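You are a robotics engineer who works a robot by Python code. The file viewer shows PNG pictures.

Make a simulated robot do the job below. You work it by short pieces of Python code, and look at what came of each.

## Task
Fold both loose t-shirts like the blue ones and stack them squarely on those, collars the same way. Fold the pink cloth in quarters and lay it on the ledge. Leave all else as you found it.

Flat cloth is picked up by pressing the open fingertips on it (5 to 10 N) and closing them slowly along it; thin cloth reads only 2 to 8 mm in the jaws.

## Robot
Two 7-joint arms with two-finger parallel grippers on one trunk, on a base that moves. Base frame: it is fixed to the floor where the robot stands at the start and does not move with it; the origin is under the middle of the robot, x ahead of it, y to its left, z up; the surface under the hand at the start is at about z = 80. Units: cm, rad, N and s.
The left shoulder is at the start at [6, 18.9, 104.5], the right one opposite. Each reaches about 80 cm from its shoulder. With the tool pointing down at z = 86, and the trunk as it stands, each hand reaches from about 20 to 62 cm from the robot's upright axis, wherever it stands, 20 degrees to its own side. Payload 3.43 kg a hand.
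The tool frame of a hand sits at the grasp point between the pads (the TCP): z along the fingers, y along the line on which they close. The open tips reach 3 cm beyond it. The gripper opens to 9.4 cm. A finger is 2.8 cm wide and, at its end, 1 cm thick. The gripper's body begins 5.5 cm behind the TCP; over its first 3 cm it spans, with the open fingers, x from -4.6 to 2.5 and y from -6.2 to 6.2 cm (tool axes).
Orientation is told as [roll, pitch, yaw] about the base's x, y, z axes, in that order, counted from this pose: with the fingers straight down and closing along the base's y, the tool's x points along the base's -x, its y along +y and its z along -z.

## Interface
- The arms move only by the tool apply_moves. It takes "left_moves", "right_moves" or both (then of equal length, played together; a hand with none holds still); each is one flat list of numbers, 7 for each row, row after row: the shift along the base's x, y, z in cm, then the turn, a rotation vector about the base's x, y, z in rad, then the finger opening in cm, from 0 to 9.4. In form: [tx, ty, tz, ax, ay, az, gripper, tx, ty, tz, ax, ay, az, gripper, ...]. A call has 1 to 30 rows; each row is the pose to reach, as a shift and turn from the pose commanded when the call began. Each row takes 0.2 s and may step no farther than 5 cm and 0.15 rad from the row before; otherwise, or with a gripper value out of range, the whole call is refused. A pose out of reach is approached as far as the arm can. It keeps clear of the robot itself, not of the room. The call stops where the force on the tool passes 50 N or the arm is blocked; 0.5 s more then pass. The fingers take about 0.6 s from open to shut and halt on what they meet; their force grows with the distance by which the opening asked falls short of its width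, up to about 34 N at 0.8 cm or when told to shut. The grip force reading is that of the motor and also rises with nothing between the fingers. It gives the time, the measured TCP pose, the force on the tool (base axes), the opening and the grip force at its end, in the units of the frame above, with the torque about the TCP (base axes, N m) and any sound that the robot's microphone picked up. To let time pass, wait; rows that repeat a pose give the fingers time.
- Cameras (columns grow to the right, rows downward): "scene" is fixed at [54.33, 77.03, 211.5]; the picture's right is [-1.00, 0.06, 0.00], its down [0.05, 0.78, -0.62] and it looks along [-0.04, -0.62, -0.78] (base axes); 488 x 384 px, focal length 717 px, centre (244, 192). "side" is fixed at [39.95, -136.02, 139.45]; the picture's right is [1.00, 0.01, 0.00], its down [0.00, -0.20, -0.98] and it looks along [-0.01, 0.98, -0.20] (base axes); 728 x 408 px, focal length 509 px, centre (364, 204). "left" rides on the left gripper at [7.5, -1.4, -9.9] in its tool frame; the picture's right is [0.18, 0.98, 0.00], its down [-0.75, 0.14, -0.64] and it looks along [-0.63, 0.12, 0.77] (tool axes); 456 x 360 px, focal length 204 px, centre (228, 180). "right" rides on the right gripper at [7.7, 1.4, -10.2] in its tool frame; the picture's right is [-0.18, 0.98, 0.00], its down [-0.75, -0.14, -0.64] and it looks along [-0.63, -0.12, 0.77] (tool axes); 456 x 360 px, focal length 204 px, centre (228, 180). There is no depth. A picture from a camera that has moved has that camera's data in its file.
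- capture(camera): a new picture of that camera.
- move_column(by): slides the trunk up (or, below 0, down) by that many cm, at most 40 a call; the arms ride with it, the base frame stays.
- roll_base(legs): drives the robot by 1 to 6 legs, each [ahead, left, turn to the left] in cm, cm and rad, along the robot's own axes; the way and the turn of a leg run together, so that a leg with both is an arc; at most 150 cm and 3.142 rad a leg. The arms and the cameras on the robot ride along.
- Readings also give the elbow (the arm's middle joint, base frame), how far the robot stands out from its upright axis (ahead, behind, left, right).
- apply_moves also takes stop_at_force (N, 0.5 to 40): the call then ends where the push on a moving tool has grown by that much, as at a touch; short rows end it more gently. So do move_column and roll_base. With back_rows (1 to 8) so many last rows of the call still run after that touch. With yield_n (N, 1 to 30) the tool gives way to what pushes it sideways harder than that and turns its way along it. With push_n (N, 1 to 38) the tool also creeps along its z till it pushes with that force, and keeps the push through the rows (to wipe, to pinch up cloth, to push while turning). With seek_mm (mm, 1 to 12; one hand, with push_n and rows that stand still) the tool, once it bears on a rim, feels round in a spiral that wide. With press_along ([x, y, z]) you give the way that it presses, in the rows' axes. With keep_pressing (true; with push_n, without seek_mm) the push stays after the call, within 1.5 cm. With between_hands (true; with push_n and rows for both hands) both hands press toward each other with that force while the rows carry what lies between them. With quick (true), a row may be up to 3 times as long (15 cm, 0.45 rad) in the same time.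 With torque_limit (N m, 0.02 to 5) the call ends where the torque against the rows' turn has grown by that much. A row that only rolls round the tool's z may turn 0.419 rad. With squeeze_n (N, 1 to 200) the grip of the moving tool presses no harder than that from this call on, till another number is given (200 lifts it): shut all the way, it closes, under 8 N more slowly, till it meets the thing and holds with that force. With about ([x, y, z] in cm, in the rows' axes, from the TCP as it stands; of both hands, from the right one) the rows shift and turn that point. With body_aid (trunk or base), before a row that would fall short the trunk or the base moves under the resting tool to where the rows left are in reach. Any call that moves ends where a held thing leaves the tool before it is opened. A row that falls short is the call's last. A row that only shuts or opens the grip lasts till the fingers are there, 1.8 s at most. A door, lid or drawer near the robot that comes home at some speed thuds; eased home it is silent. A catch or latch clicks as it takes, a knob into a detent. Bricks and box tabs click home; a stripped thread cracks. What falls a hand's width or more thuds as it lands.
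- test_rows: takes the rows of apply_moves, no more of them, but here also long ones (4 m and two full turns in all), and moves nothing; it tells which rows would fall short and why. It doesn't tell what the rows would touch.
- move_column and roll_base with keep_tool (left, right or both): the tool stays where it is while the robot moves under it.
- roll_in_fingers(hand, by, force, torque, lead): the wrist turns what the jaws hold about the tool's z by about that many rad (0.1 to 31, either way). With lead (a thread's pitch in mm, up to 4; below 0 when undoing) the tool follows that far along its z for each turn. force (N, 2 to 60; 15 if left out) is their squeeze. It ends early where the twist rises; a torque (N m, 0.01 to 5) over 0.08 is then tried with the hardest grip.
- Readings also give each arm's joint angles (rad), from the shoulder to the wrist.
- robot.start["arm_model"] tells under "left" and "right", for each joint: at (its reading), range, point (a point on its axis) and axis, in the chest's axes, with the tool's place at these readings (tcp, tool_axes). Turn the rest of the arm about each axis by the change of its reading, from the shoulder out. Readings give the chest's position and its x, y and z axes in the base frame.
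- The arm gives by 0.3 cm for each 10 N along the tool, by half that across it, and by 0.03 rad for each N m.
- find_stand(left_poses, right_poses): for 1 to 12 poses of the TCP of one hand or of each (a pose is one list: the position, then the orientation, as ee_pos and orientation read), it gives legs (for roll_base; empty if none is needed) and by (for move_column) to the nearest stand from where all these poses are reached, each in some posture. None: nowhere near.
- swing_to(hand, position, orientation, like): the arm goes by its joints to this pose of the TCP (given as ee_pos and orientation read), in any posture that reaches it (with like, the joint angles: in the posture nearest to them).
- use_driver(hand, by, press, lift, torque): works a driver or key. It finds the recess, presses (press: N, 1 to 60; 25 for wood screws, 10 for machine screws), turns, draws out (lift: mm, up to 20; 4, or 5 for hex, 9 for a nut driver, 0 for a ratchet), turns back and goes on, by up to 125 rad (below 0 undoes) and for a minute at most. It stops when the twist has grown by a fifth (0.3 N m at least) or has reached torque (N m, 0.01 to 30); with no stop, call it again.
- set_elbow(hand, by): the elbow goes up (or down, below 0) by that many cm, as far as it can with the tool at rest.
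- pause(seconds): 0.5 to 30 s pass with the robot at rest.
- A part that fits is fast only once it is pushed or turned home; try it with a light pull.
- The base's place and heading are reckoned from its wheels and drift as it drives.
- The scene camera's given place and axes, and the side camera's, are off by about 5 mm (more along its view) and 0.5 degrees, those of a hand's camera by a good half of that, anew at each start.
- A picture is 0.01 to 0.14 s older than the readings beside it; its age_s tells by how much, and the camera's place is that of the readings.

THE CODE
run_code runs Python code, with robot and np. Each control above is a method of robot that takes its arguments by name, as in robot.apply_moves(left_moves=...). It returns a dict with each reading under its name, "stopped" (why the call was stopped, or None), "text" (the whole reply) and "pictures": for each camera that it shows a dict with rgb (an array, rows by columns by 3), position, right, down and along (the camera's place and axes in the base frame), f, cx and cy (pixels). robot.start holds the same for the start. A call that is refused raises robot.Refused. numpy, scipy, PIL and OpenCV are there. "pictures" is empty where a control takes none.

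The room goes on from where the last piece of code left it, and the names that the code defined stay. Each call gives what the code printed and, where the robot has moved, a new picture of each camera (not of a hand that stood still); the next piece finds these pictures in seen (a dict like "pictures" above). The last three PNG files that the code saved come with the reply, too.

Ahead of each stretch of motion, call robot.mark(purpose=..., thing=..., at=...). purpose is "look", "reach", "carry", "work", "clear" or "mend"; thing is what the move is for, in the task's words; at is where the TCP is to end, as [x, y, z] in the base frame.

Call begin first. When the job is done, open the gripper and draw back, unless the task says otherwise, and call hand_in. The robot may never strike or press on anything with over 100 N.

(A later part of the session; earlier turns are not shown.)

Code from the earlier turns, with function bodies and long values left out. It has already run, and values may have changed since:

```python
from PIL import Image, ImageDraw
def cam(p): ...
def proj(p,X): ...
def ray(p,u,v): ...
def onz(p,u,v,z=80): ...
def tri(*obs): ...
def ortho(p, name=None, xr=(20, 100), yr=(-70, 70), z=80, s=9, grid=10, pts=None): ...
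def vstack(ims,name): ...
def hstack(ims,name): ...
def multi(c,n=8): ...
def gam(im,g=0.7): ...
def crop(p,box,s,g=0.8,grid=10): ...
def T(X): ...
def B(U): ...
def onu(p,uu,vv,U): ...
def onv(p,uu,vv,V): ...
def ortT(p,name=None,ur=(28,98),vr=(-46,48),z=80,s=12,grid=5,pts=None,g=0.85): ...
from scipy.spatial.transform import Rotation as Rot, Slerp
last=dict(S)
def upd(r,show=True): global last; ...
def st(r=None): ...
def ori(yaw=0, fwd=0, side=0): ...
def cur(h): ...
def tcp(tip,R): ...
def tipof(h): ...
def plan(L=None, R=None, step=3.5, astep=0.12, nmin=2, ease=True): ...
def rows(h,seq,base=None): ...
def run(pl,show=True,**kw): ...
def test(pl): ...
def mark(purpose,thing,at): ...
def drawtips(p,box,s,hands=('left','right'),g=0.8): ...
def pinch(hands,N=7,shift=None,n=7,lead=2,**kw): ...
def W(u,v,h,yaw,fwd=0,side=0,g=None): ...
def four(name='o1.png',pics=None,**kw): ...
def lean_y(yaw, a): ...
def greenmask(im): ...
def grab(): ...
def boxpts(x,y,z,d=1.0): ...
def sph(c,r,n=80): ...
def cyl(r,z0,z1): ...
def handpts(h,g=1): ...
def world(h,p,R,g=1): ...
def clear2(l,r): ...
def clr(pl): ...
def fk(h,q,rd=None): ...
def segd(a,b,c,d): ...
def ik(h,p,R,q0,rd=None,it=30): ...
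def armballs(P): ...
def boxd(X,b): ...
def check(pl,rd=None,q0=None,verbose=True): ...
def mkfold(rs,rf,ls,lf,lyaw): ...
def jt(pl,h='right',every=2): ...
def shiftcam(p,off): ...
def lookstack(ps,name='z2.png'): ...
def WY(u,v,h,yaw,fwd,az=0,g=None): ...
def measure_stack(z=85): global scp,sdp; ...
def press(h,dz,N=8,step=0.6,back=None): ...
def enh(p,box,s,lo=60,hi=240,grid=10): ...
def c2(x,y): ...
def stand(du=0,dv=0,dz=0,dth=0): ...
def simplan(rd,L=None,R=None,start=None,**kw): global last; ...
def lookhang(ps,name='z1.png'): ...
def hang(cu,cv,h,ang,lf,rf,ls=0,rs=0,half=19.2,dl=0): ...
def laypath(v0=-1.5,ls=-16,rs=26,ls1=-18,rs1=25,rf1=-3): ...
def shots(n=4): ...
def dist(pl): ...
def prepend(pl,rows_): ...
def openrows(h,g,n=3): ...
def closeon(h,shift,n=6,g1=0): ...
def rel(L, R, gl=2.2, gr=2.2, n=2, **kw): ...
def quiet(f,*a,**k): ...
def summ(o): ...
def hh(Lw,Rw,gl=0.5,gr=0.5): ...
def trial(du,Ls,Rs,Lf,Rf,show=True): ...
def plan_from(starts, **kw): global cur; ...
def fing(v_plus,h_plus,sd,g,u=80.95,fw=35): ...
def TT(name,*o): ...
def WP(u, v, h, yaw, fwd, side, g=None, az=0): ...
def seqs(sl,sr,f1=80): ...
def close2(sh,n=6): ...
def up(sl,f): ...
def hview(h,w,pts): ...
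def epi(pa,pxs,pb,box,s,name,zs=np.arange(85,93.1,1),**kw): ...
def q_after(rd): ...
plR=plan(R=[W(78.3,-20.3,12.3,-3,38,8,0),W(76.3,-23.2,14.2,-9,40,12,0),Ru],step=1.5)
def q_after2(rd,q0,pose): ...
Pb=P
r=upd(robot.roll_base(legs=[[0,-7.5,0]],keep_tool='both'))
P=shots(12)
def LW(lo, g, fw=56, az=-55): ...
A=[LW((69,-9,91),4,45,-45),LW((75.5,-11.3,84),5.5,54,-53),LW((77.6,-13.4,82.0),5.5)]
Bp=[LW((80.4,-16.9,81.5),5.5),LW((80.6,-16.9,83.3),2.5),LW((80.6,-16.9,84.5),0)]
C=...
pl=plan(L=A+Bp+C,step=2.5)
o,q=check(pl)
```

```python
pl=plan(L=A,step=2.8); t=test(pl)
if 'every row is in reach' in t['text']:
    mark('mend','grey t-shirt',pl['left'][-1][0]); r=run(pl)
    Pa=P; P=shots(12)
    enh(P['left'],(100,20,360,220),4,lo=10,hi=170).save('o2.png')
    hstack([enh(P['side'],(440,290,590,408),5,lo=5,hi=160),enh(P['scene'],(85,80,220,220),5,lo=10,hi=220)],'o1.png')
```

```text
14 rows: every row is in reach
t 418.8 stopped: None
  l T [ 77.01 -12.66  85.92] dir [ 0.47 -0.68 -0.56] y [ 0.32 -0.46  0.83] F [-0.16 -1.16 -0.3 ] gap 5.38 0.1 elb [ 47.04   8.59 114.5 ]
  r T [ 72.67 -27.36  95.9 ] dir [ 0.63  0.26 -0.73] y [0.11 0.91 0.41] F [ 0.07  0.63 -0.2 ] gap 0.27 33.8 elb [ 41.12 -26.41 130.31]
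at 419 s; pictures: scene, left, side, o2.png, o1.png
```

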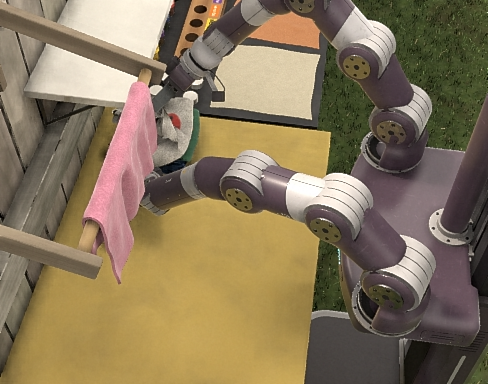

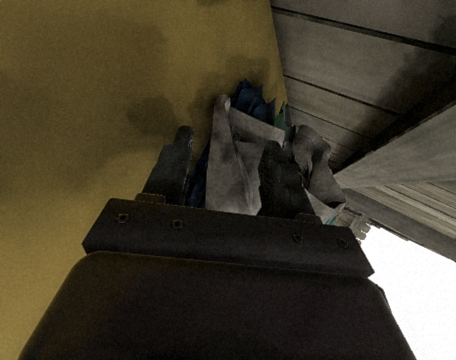

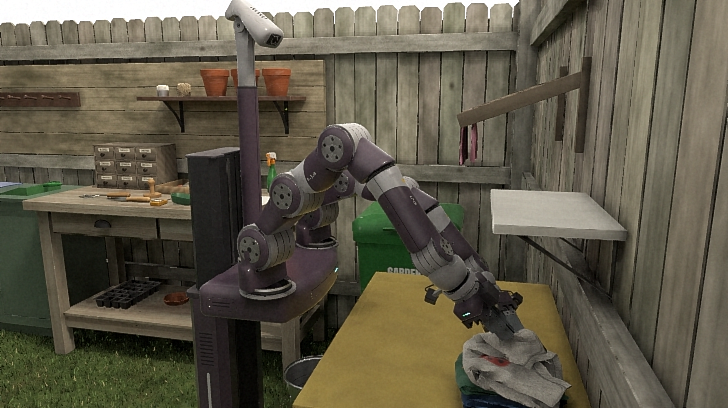

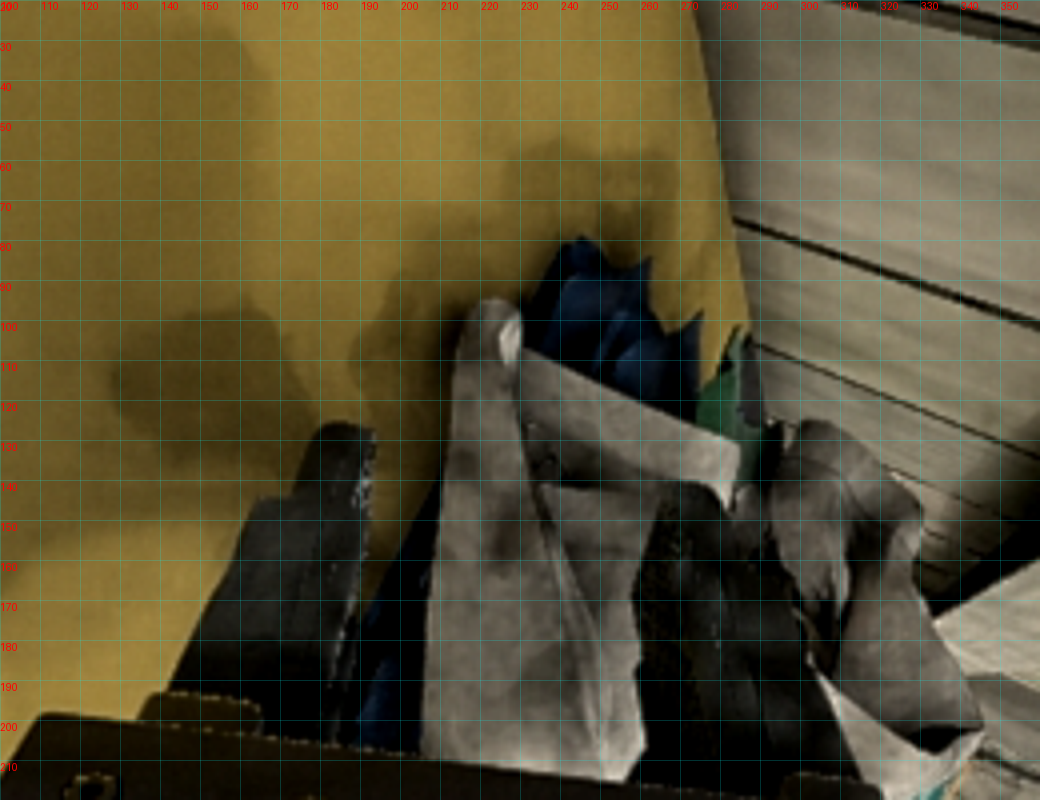

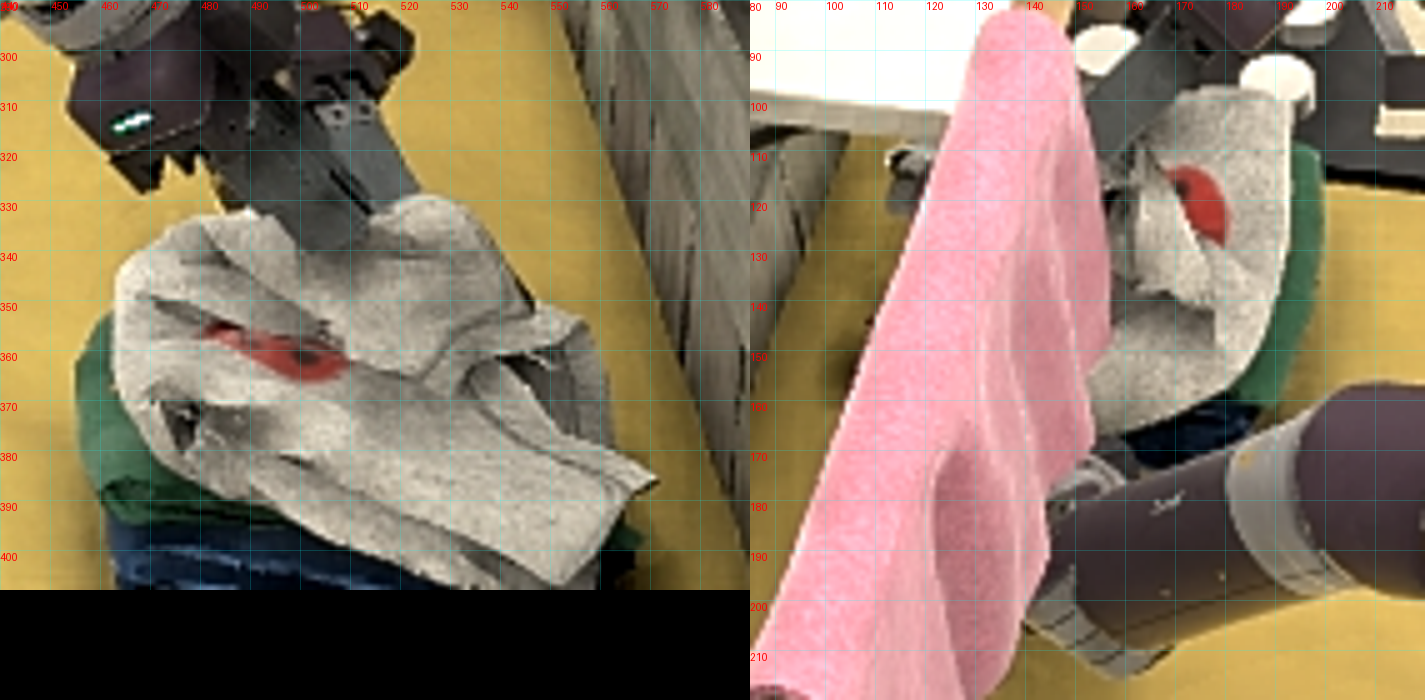

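```python
L0,L1=Pa['left'],P['left']
TT('tip',(L0,290,49),(L1,223,96))
TT('tip upper',(L0,293,52),(L1,228,106))
TT('seam/hem',(L0,287,59),(L1,229,112))
TT('hem root',(L0,289,92),(L1,284,130))
TT('green collar',(L0,292,86),(L1,284,103))
for px in [(215,100),(212,130),(209,165),(206,205)]:
    print(px,[onv(L1,*px,V).round(1).tolist() for V in (-15.5,-16,-16.5)])
for px in [(232,130),(240,160),(250,190)]:
    print('seam',px,[onv(L1,*px,V).round(1).tolist() for V in (-16,-17,-18)])
```

```text
tip [ 82.1 -16.3  81.2] [0.15, 0.15]
tip upper [ 81.4 -15.4  82.6] [0.21, 0.21]
seam/hem [ 81.3 -16.8  82.4] [0.42, 0.42]
hem root [ 82.4 -19.4  86.6] [0.33, 0.33]
green collar [ 84.7 -20.3  84.9] [0.09, 0.09]
(215, 100) [[81.3, -15.5, 81.0], [81.4, -16.0, 80.7], [81.6, -16.5, 80.4]]
(212, 130) [[79.1, -15.5, 82.0], [79.1, -16.0, 81.7], [79.2, -16.5, 81.4]]
(209, 165) [[76.5, -15.5, 83.2], [76.5, -16.0, 83.0], [76.4, -16.5, 82.7]]
(206, 205) [[73.7, -15.5, 84.6], [73.5, -16.0, 84.4], [73.4, -16.5, 84.2]]
seam (232, 130) [[79.8, -16.0, 83.3], [80.0, -17.0, 82.9], [80.1, -18.0, 82.4]]
seam (240, 160) [[78.0, -16.0, 85.1], [78.0, -17.0, 84.8], [78.0, -18.0, 84.4]]
seam (250, 190) [[76.4, -16.0, 87.0], [76.3, -17.0, 86.7], [76.2, -18.0, 86.5]]
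at 419 s; pictures: none, as the robot has not moved
```

```python
Bp=[LW((77.3,-15.0,81.45),6.5),LW((78.0,-17.2,81.35),7),LW((79.6,-17.2,82.3),6),LW((80.2,-17.1,83.6),2.5),LW((80.4,-17.1,84.4),0)]
pl=plan(L=Bp,step=0.9); pl['left']+= [pl['left'][-1]]; t=test(pl); o,q=check(pl); print(np.round([g for _,_,g in pl['left']],1))
if 'every row is in reach' in t['text']:
    mark('mend','grey t-shirt',pl['left'][-1][0]); r=run(pl,stop_at_force=6)
    P=shots(12)
    enh(P['left'],(100,20,360,220),4,lo=10,hi=170).save('o2.png')
    hstack([enh(P['side'],(440,290,590,408),5,lo=5,hi=160),enh(P['scene'],(85,80,220,220),5,lo=10,hi=220)],'o1.png')
```

```text
11 rows: every row is in reach
{'arm-arm': (13.7, 5), 'hand-hand': (8.1, 5), 'ikerr': (0.0, 4), 'lowest': (0.5, 4), 'chest': (32.9, 2), 'ledge': (10.9, 7), 'pink': (7.4, 0), 'rail': (16.9, 0), 'fence': (7.7, 7)} of 11
[5.7 6.2 6.6 6.7 6.8 6.8 6.4 4.4 1.5 0.  0. ]
t 422.8 stopped: None
  l T [ 79.   -15.11  86.1 ] dir [ 0.48 -0.68 -0.56] y [ 0.32 -0.46  0.83] F [-0.35 -1.71  0.2 ] gap 0.7 11.0 elb [ 47.95   7.26 113.01]
  r T [ 72.68 -27.38  95.89] dir [ 0.63  0.26 -0.73] y [0.11 0.91 0.41] F [-0.01  1.02 -0.2 ] gap 0.27 33.9 elb [ 41.12 -26.41 130.31]
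at 425 s; pictures: scene, left, side, o2.png, o1.png
```

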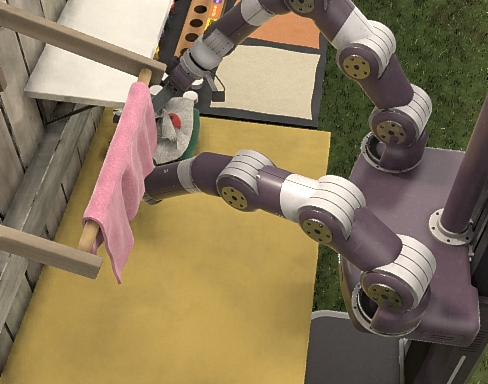

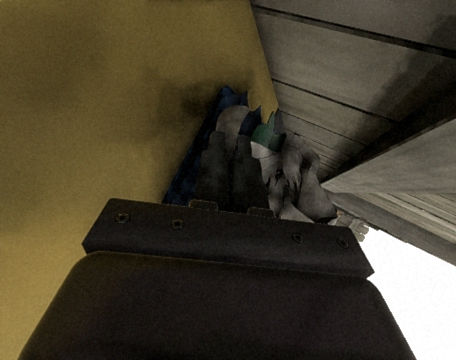

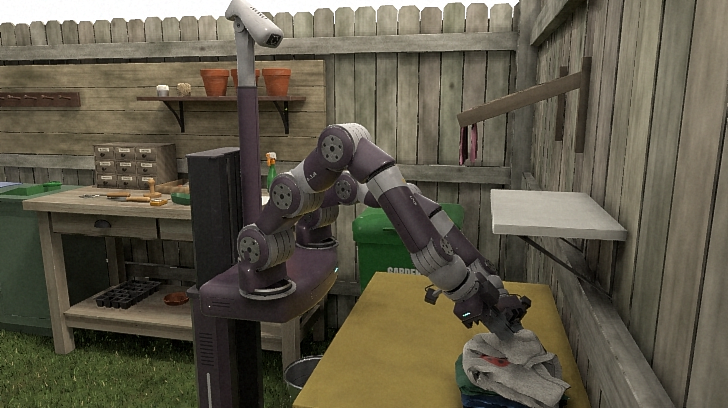

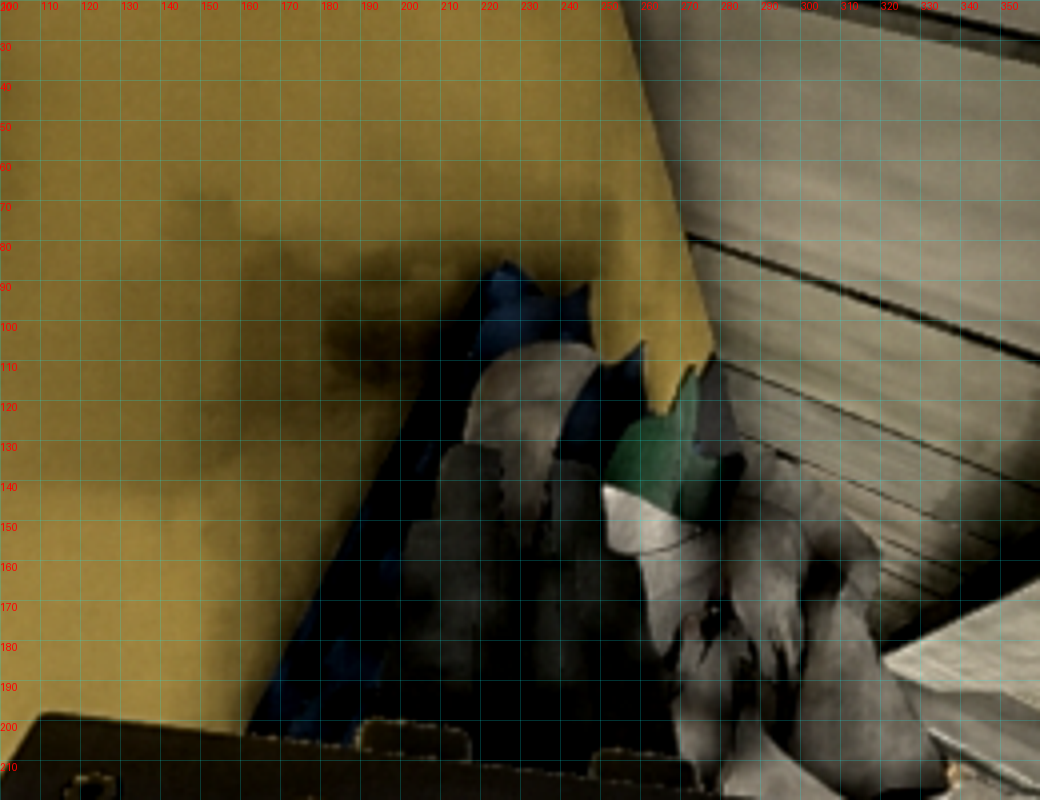

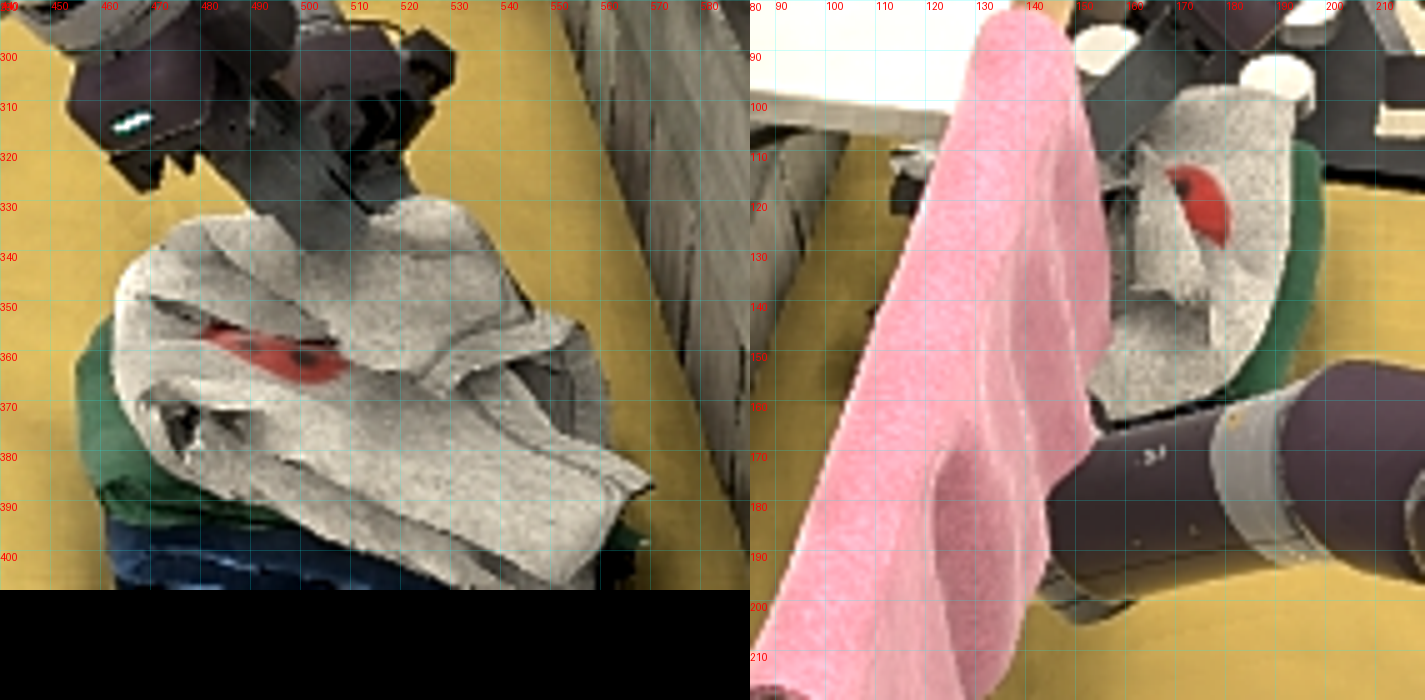

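```python
C=[LW((80.6,-17.7,87.2),0),LW((81.0,-20.2,89.2),0,58,-57),LW((81.4,-23.2,88.6),0,60,-59)]
pl=plan(L=C,step=1.0); t=test(pl); o,q=check(pl)
if 'every row is in reach' in t['text'] and min(o['hand-hand'])>3:
    mark('mend','grey t-shirt',pl['left'][-1][0]); r=run(pl)
    P=shots(12)
    enh(P['left'],(100,20,360,220),4,lo=10,hi=170).save('o2.png')
    hstack([enh(P['side'],(440,290,590,408),5,lo=5,hi=160),enh(P['scene'],(85,80,220,220),5,lo=10,hi=220)],'o1.png')
    enh(P['right'],(56,0,456,240),2.6,lo=20,hi=200,grid=20).save('o3.png')
```

```text
11 rows: every row is in reach
{'arm-arm': (10.7, 10), 'hand-hand': (5.3, 10), 'ikerr': (0.0, 7), 'lowest': (3.8, 0), 'chest': (34.9, 0), 'ledge': (7.9, 6), 'pink': (6.3, 4), 'rail': (15.5, 5), 'fence': (6.5, 10)} of 11
t 427.5 stopped: None
  l T [ 80.08 -20.91  90.08] dir [ 0.44 -0.74 -0.5 ] y [ 0.26 -0.43  0.86] F [-0.38 -1.1  -0.1 ] gap 0.7 11.7 elb [ 48.43   5.02 112.  ]
  r T [ 72.68 -27.36  95.9 ] dir [ 0.63  0.26 -0.73] y [0.11 0.91 0.41] F [ 0.13  0.84 -0.2 ] gap 0.27 33.8 elb [ 41.12 -26.41 130.31]
at 428 s; pictures: scene, left, side, o2.png, o1.png, o3.png
```

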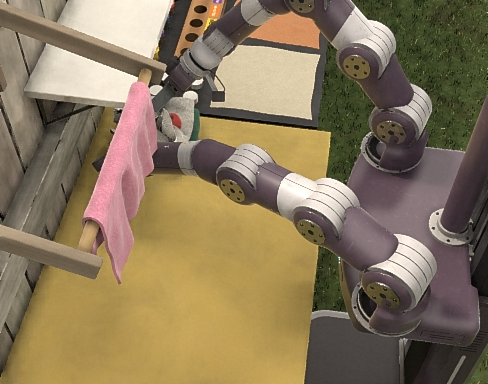

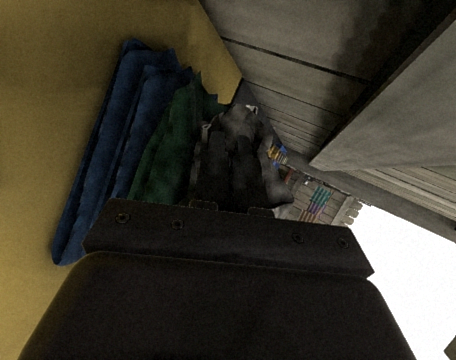

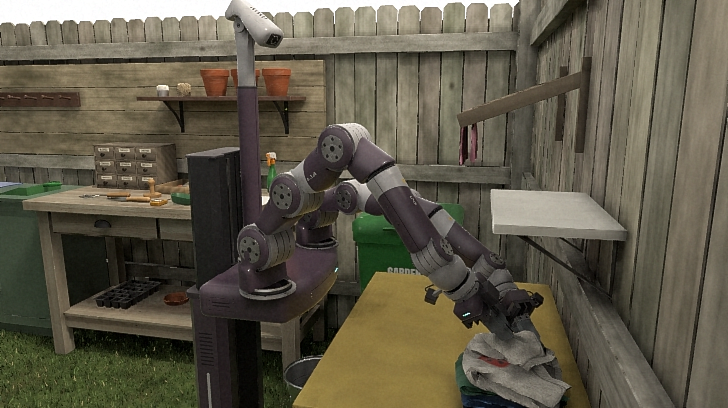

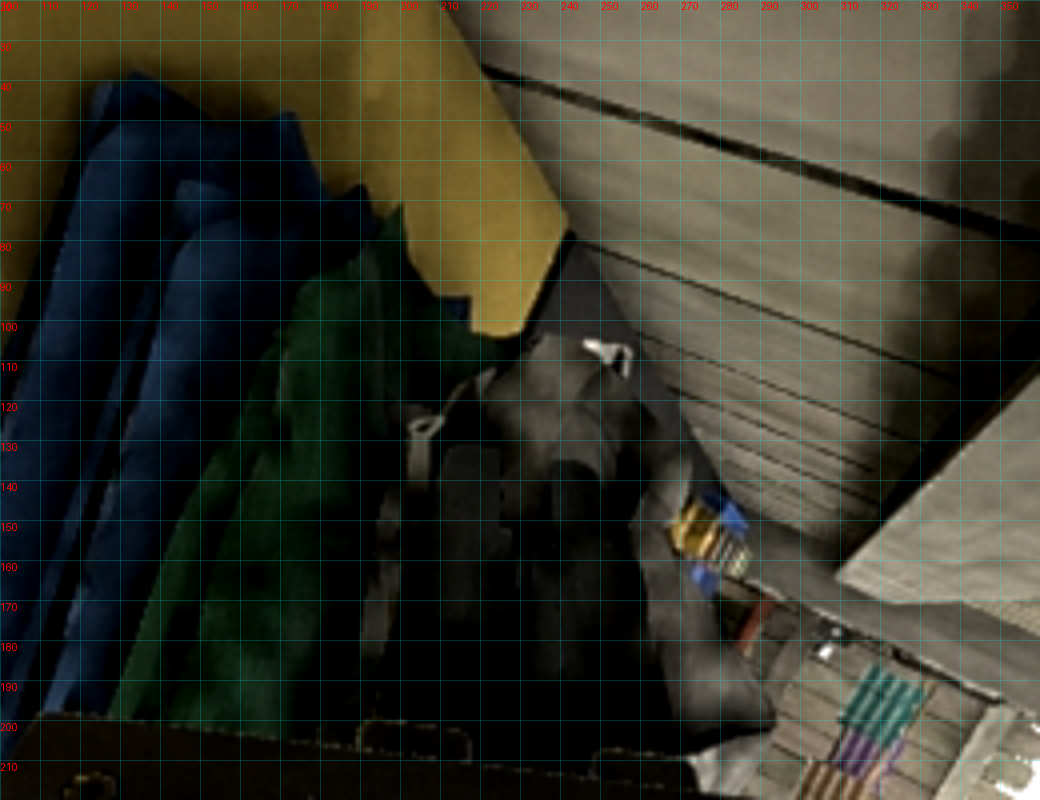

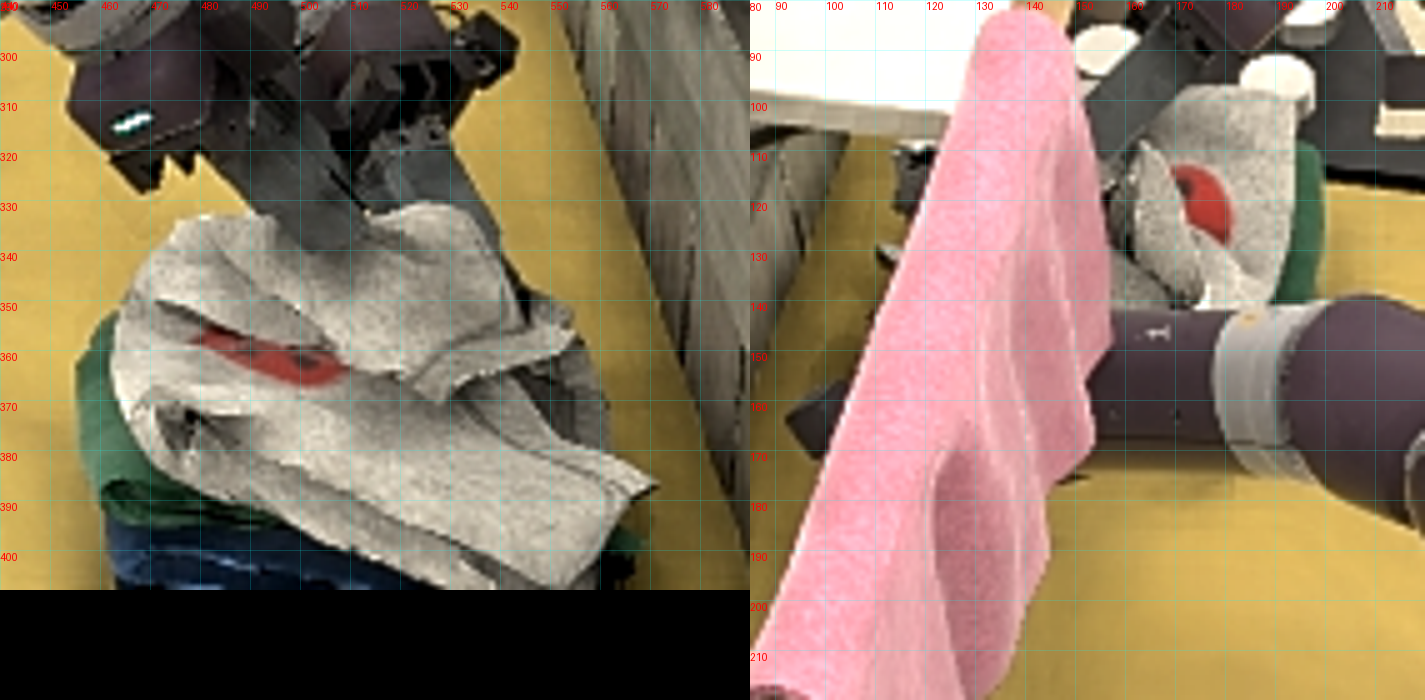

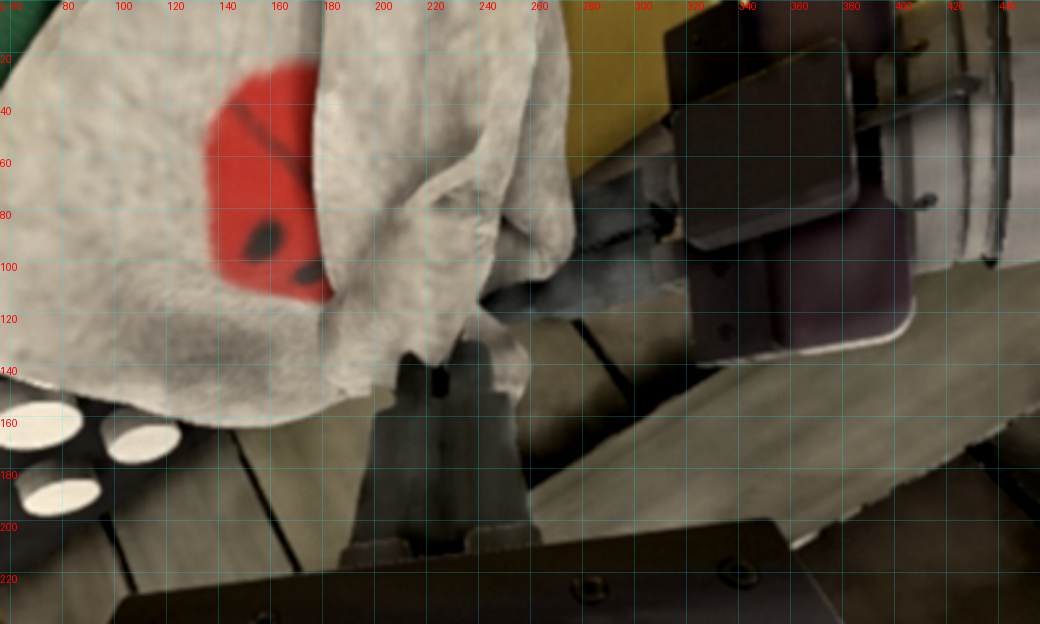

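```python
D1=[LW((81.5,-23.9,87.5),0,60,-60),LW((81.6,-24.1,87.3),2.6,60,-60),LW((82.0,-25.8,87.6),2.8,60,-61)]
pl=plan(L=D1[:1],step=0.8); 
p0=pl['left'][-1]; pl2=plan_from({'left':p0},L=D1[1:2],step=0.5,nmin=3); pl3=plan_from({'left':pl2['left'][-1]},L=D1[2:],step=0.7)
pl={'left':pl['left']+pl2['left']+pl3['left']}; t=test(pl); o,q=check(pl); print(np.round([g for _,_,g in pl['left']],1),np.round(o['hand-hand'],1))
if 'every row is in reach' in t['text'] and min(o['hand-hand'])>2.5:
    mark('mend','grey t-shirt',pl['left'][-1][0]); r=run(pl)
    P=shots(12)
    enh(P['left'],(100,20,360,220),4,lo=5,hi=110).save('o2.png')
    hstack([enh(P['side'],(440,290,590,408),5,lo=5,hi=160),enh(P['scene'],(85,80,220,220),5,lo=10,hi=220)],'o1.png')
    enh(P['right'],(56,0,456,240),2.6,lo=20,hi=200,grid=20).save('o3.png')
```

```text
11 rows: every row is in reach
{'arm-arm': (8.0, 10), 'hand-hand': (2.8, 10), 'ikerr': (0.0, 1), 'lowest': (6.4, 2), 'chest': (36.9, 0), 'ledge': (9.0, 0), 'pink': (8.9, 0), 'rail': (18.1, 0), 'fence': (5.0, 10)} of 11
[0.  0.  0.  0.4 1.3 2.2 2.6 2.6 2.7 2.8 2.8] [5.2 4.8 4.6 4.5 4.3 4.1 4.1 3.9 3.5 3.  2.8]
t 430.6 stopped: None
  l T [ 81.13 -24.21  90.24] dir [ 0.43 -0.76 -0.5 ] y [ 0.25 -0.43  0.87] F [-0.48 -1.12  0.1 ] gap 2.57 0.0 elb [ 48.72   3.53 107.69]
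  r T [ 72.67 -27.37  95.9 ] dir [ 0.63  0.26 -0.73] y [0.11 0.91 0.41] F [ 0.17  0.65 -0.4 ] gap 0.27 33.8 elb [ 41.12 -26.41 130.31]
at 437 s; pictures: scene, left, side, o2.png, o1.png, o3.png
```

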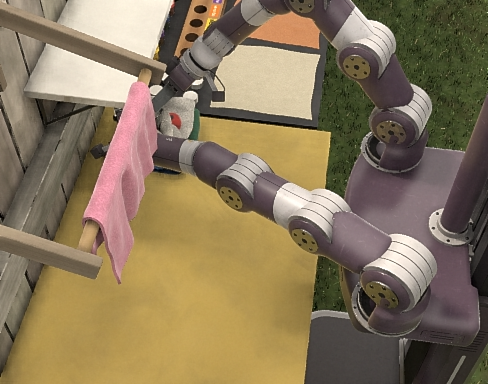

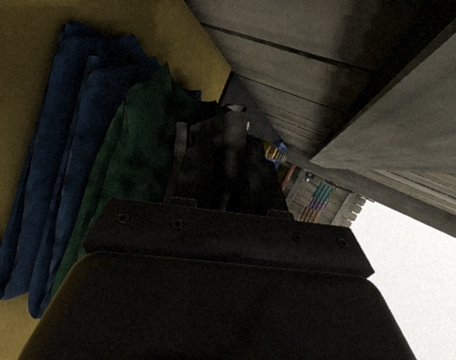

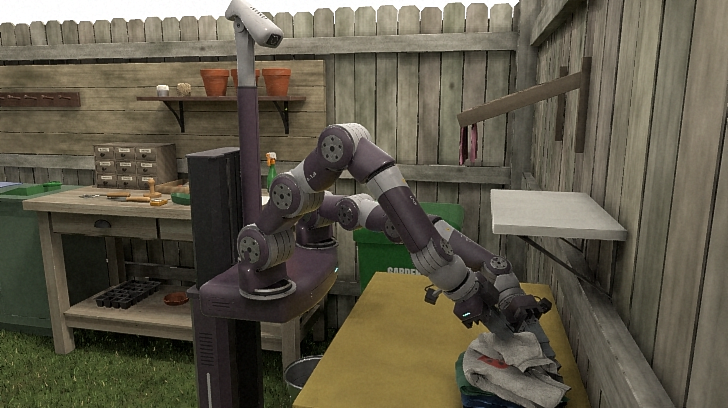

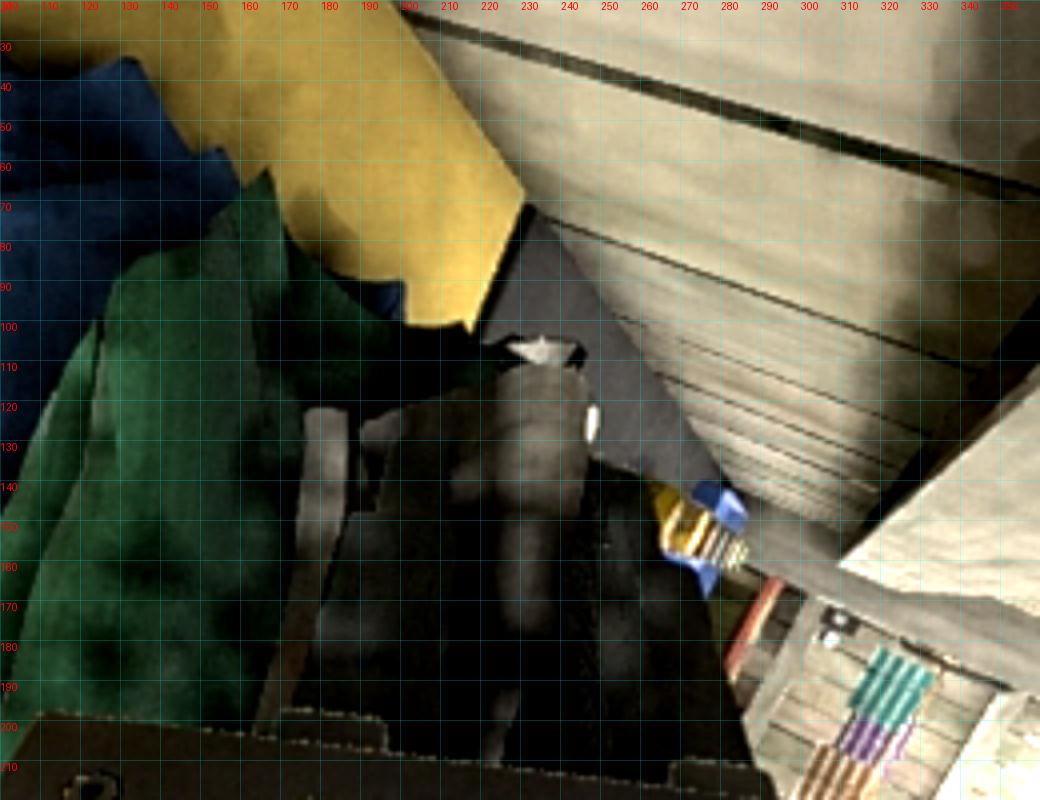

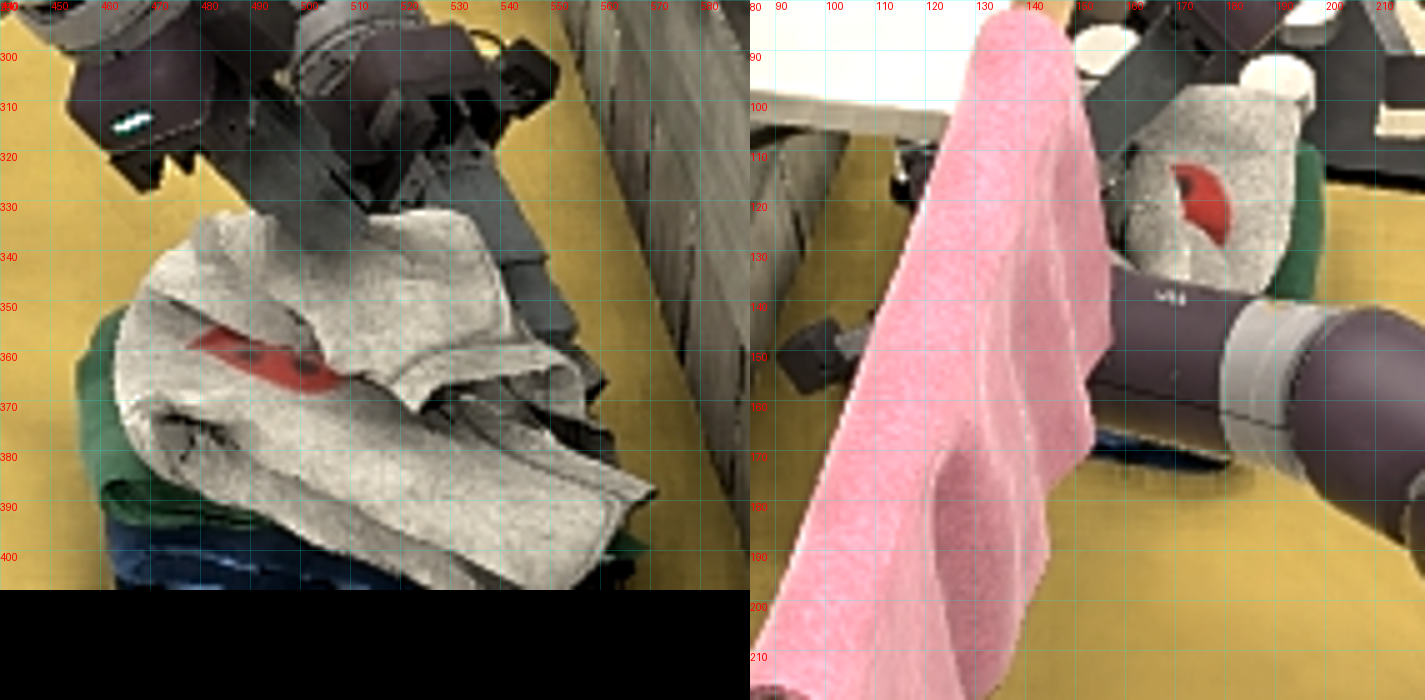

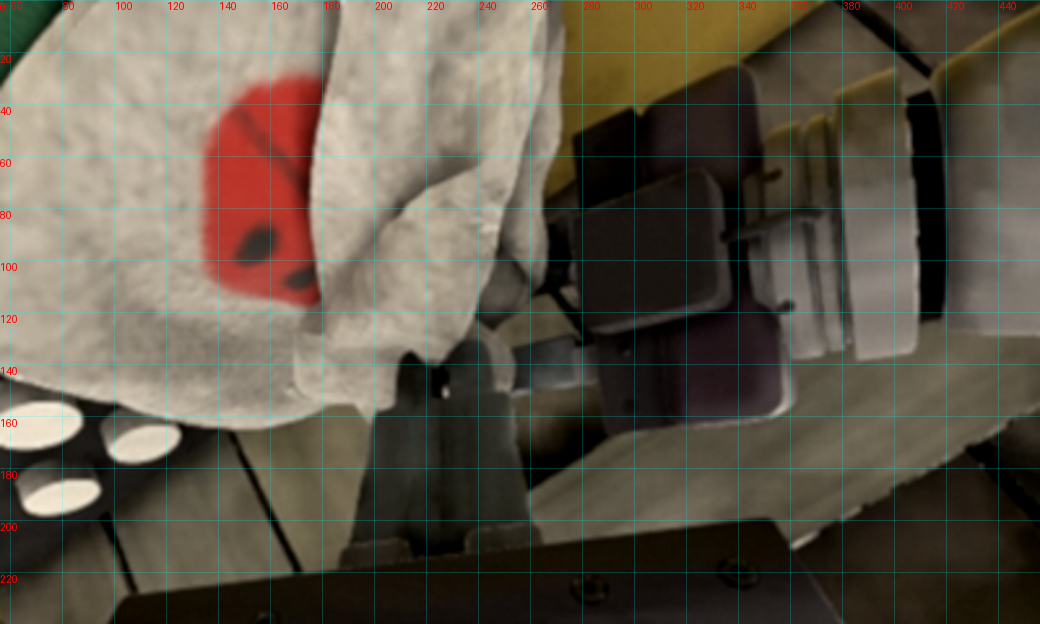

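```python
E=[LW((82.2,-23.5,89.0),2.8,60,-61),LW((81.8,-20,90.8),2.8,60,-60),LW((77,-13,92.5),2.6,55,-55)]
pl=plan(L=E,step=1.6); t=test(pl); o,q=check(pl); print(np.round(o['hand-hand'],1))
if 'every row is in reach' in t['text'] and min(o['hand-hand'])>2.5:
    mark('clear','grey t-shirt',pl['left'][-1][0]); r=run(pl)
    P=shots(12)
    enh(P['left'],(60,0,360,220),3.5,lo=5,hi=150).save('o2.png')
    hstack([enh(P['side'],(440,290,590,408),5,lo=5,hi=160),enh(P['scene'],(85,80,220,220),5,lo=10,hi=220)],'o1.png')
    enh(P['right'],(56,0,456,240),2.6,lo=20,hi=200,grid=20).save('o3.png')
```

```text
11 rows: every row is in reach
{'arm-arm': (8.6, 0), 'hand-hand': (3.4, 0), 'ikerr': (0.0, 10), 'lowest': (7.1, 0), 'chest': (33.3, 10), 'ledge': (5.7, 6), 'pink': (2.7, 10), 'rail': (10.7, 10), 'fence': (4.8, 1)} of 11
[ 3.4  5.   6.   6.5  7.   7.5  8.1  8.7  9.4 10.  10.3]
t 443.7 stopped: None
  l T [ 75.98 -11.57  95.35] dir [ 0.46 -0.68 -0.57] y [ 0.32 -0.47  0.82] F [-0.26 -1.18 -0.1 ] gap 2.57 0.1 elb [ 45.06   9.71 122.8 ]
  r T [ 72.69 -27.37  95.88] dir [ 0.63  0.26 -0.73] y [0.11 0.91 0.41] F [ 0.01  0.41 -0.3 ] gap 0.27 34.4 elb [ 41.12 -26.41 130.31]
at 444 s; pictures: scene, left, side, o2.png, o1.png, o3.png
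```

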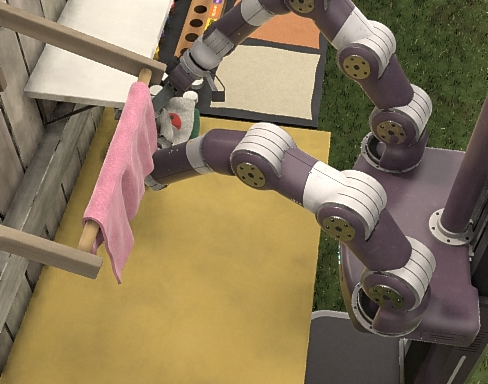

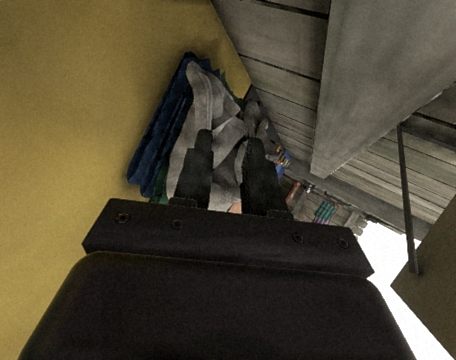

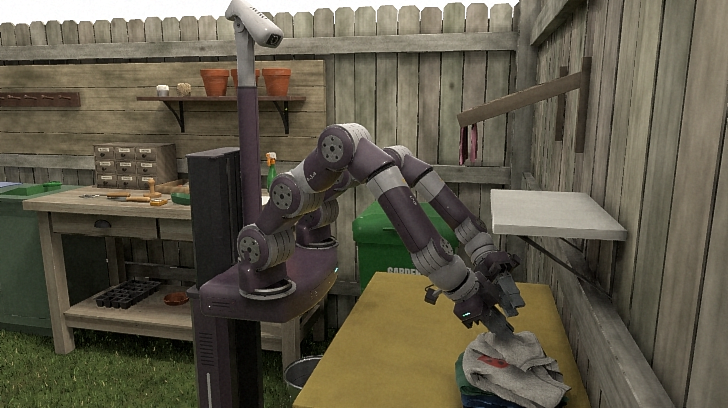

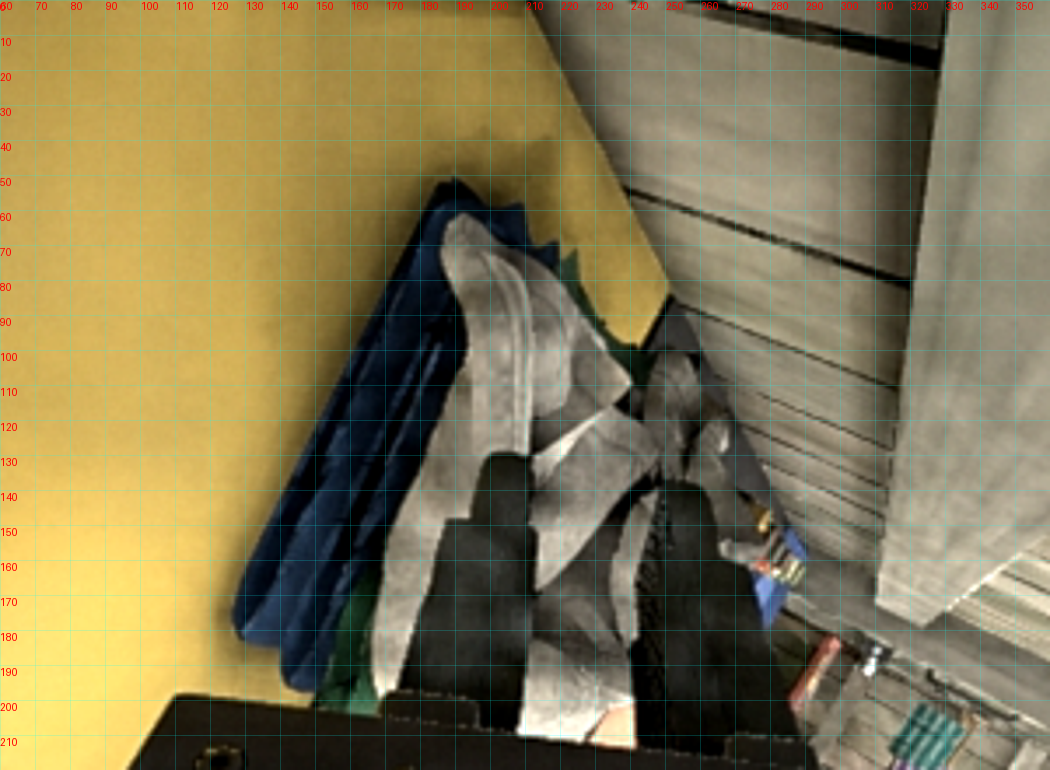

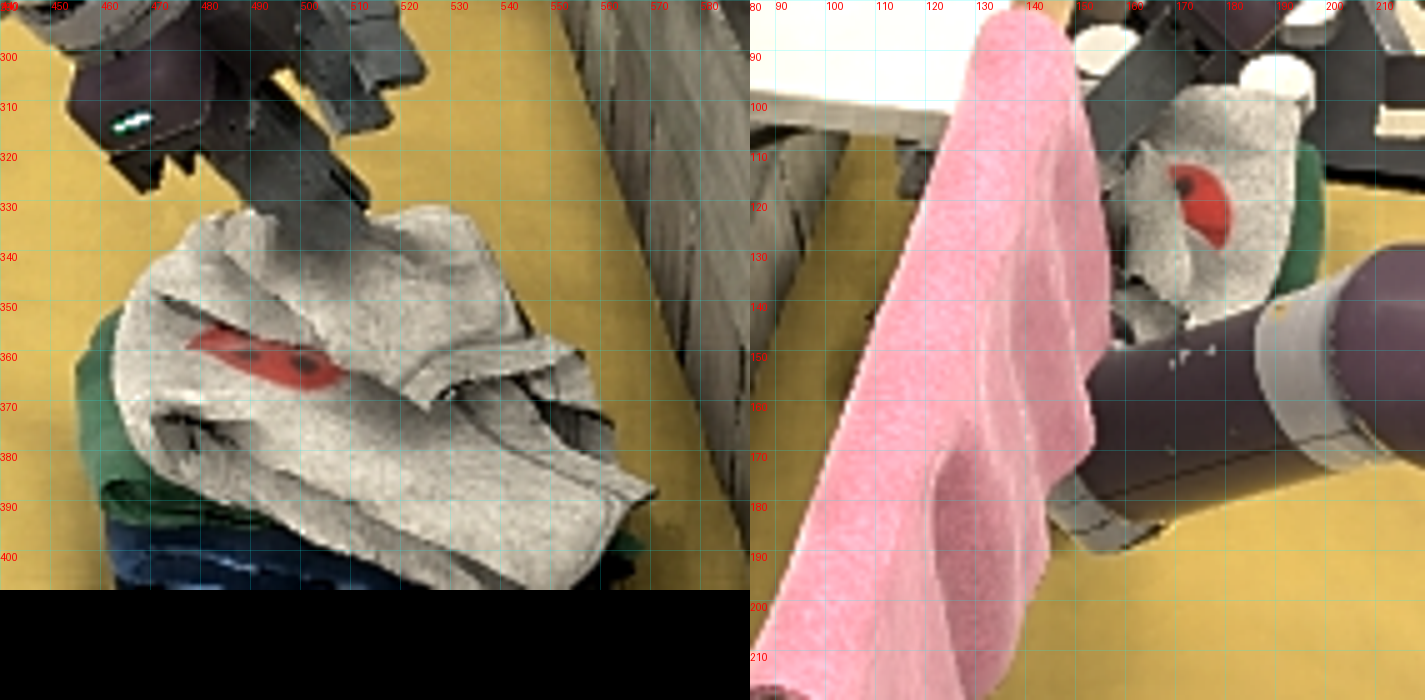

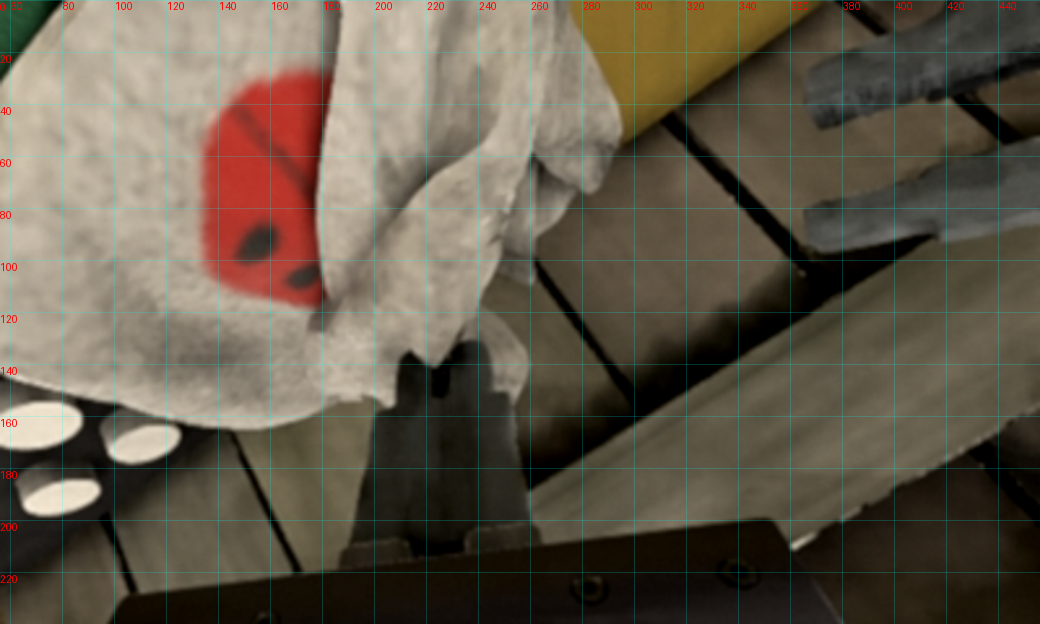

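```python
S,Sd,Rc,Lc=P['scene'],P['side'],P['right'],P['left']
TT('tip',(Lc,191,62),(Rc,284,73))
TT('tip',(Lc,186,72),(Rc,295,50))
TT('hem kink',(Lc,240,109),(Rc,261,109))
TT('blue far corner bottom',(Lc,186,52),(Lc,186,52)) if False else None
print('blue bottom far',T(onz(Lc,186,52,80.3)).round(1),'near',T(onz(Lc,127,178,80.3)).round(1))
im=enh(Rc,(220,0,340,130),7,lo=20,hi=200,grid=20); D=ImageDraw.Draw(im)
for px,col in [((191,62),'red'),((186,72),'yellow'),((193,100),'cyan'),((180,135),'lime'),((168,170),'orange'),((212,75),'magenta')]:
    for V in (-15,-16,-17,-18,-19,-20):
        X=onv(Lc,*px,V); uv=proj(Rc,B(X)); c=((uv[0]-220)*7,uv[1]*7); D.ellipse([c[0]-3,c[1]-3,c[0]+3,c[1]+3],outline=col); D.text((c[0]+4,c[1]),str(V),fill=col)
    print(px,[onv(Lc,*px,V).round(1).tolist() for V in (-16,-17,-18,-19)])
im.save('o1.png')
```

```text
tip [ 83.3 -16.2  85.6] [0.67, 0.67]
tip [ 81.6 -15.   85.8] [0.08, 0.08]
hem kink [ 82.  -21.5  89.1] [0.06, 0.06]
blue bottom far [ 85.1 -19.7  80.3] near [ 68.  -19.6  80.3]
(191, 62) [[82.9, -16.0, 85.0], [83.3, -17.0, 84.1], [83.6, -18.0, 83.2], [84.0, -19.0, 82.2]]
(186, 72) [[81.9, -16.0, 85.0], [82.2, -17.0, 84.1], [82.5, -18.0, 83.1], [82.8, -19.0, 82.2]]
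(193, 100) [[79.8, -16.0, 87.1], [79.9, -17.0, 86.3], [80.1, -18.0, 85.5], [80.3, -19.0, 84.8]]
(180, 135) [[76.3, -16.0, 87.5], [76.3, -17.0, 86.8], [76.2, -18.0, 86.0], [76.2, -19.0, 85.2]]
(168, 170) [[72.8, -16.0, 88.1], [72.6, -17.0, 87.3], [72.3, -18.0, 86.6], [72.0, -19.0, 85.9]]
(212, 75) [[82.5, -16.0, 87.8], [82.8, -17.0, 87.1], [83.2, -18.0, 86.3], [83.5, -19.0, 85.6]]
at 444 s; pictures: o1.png
```

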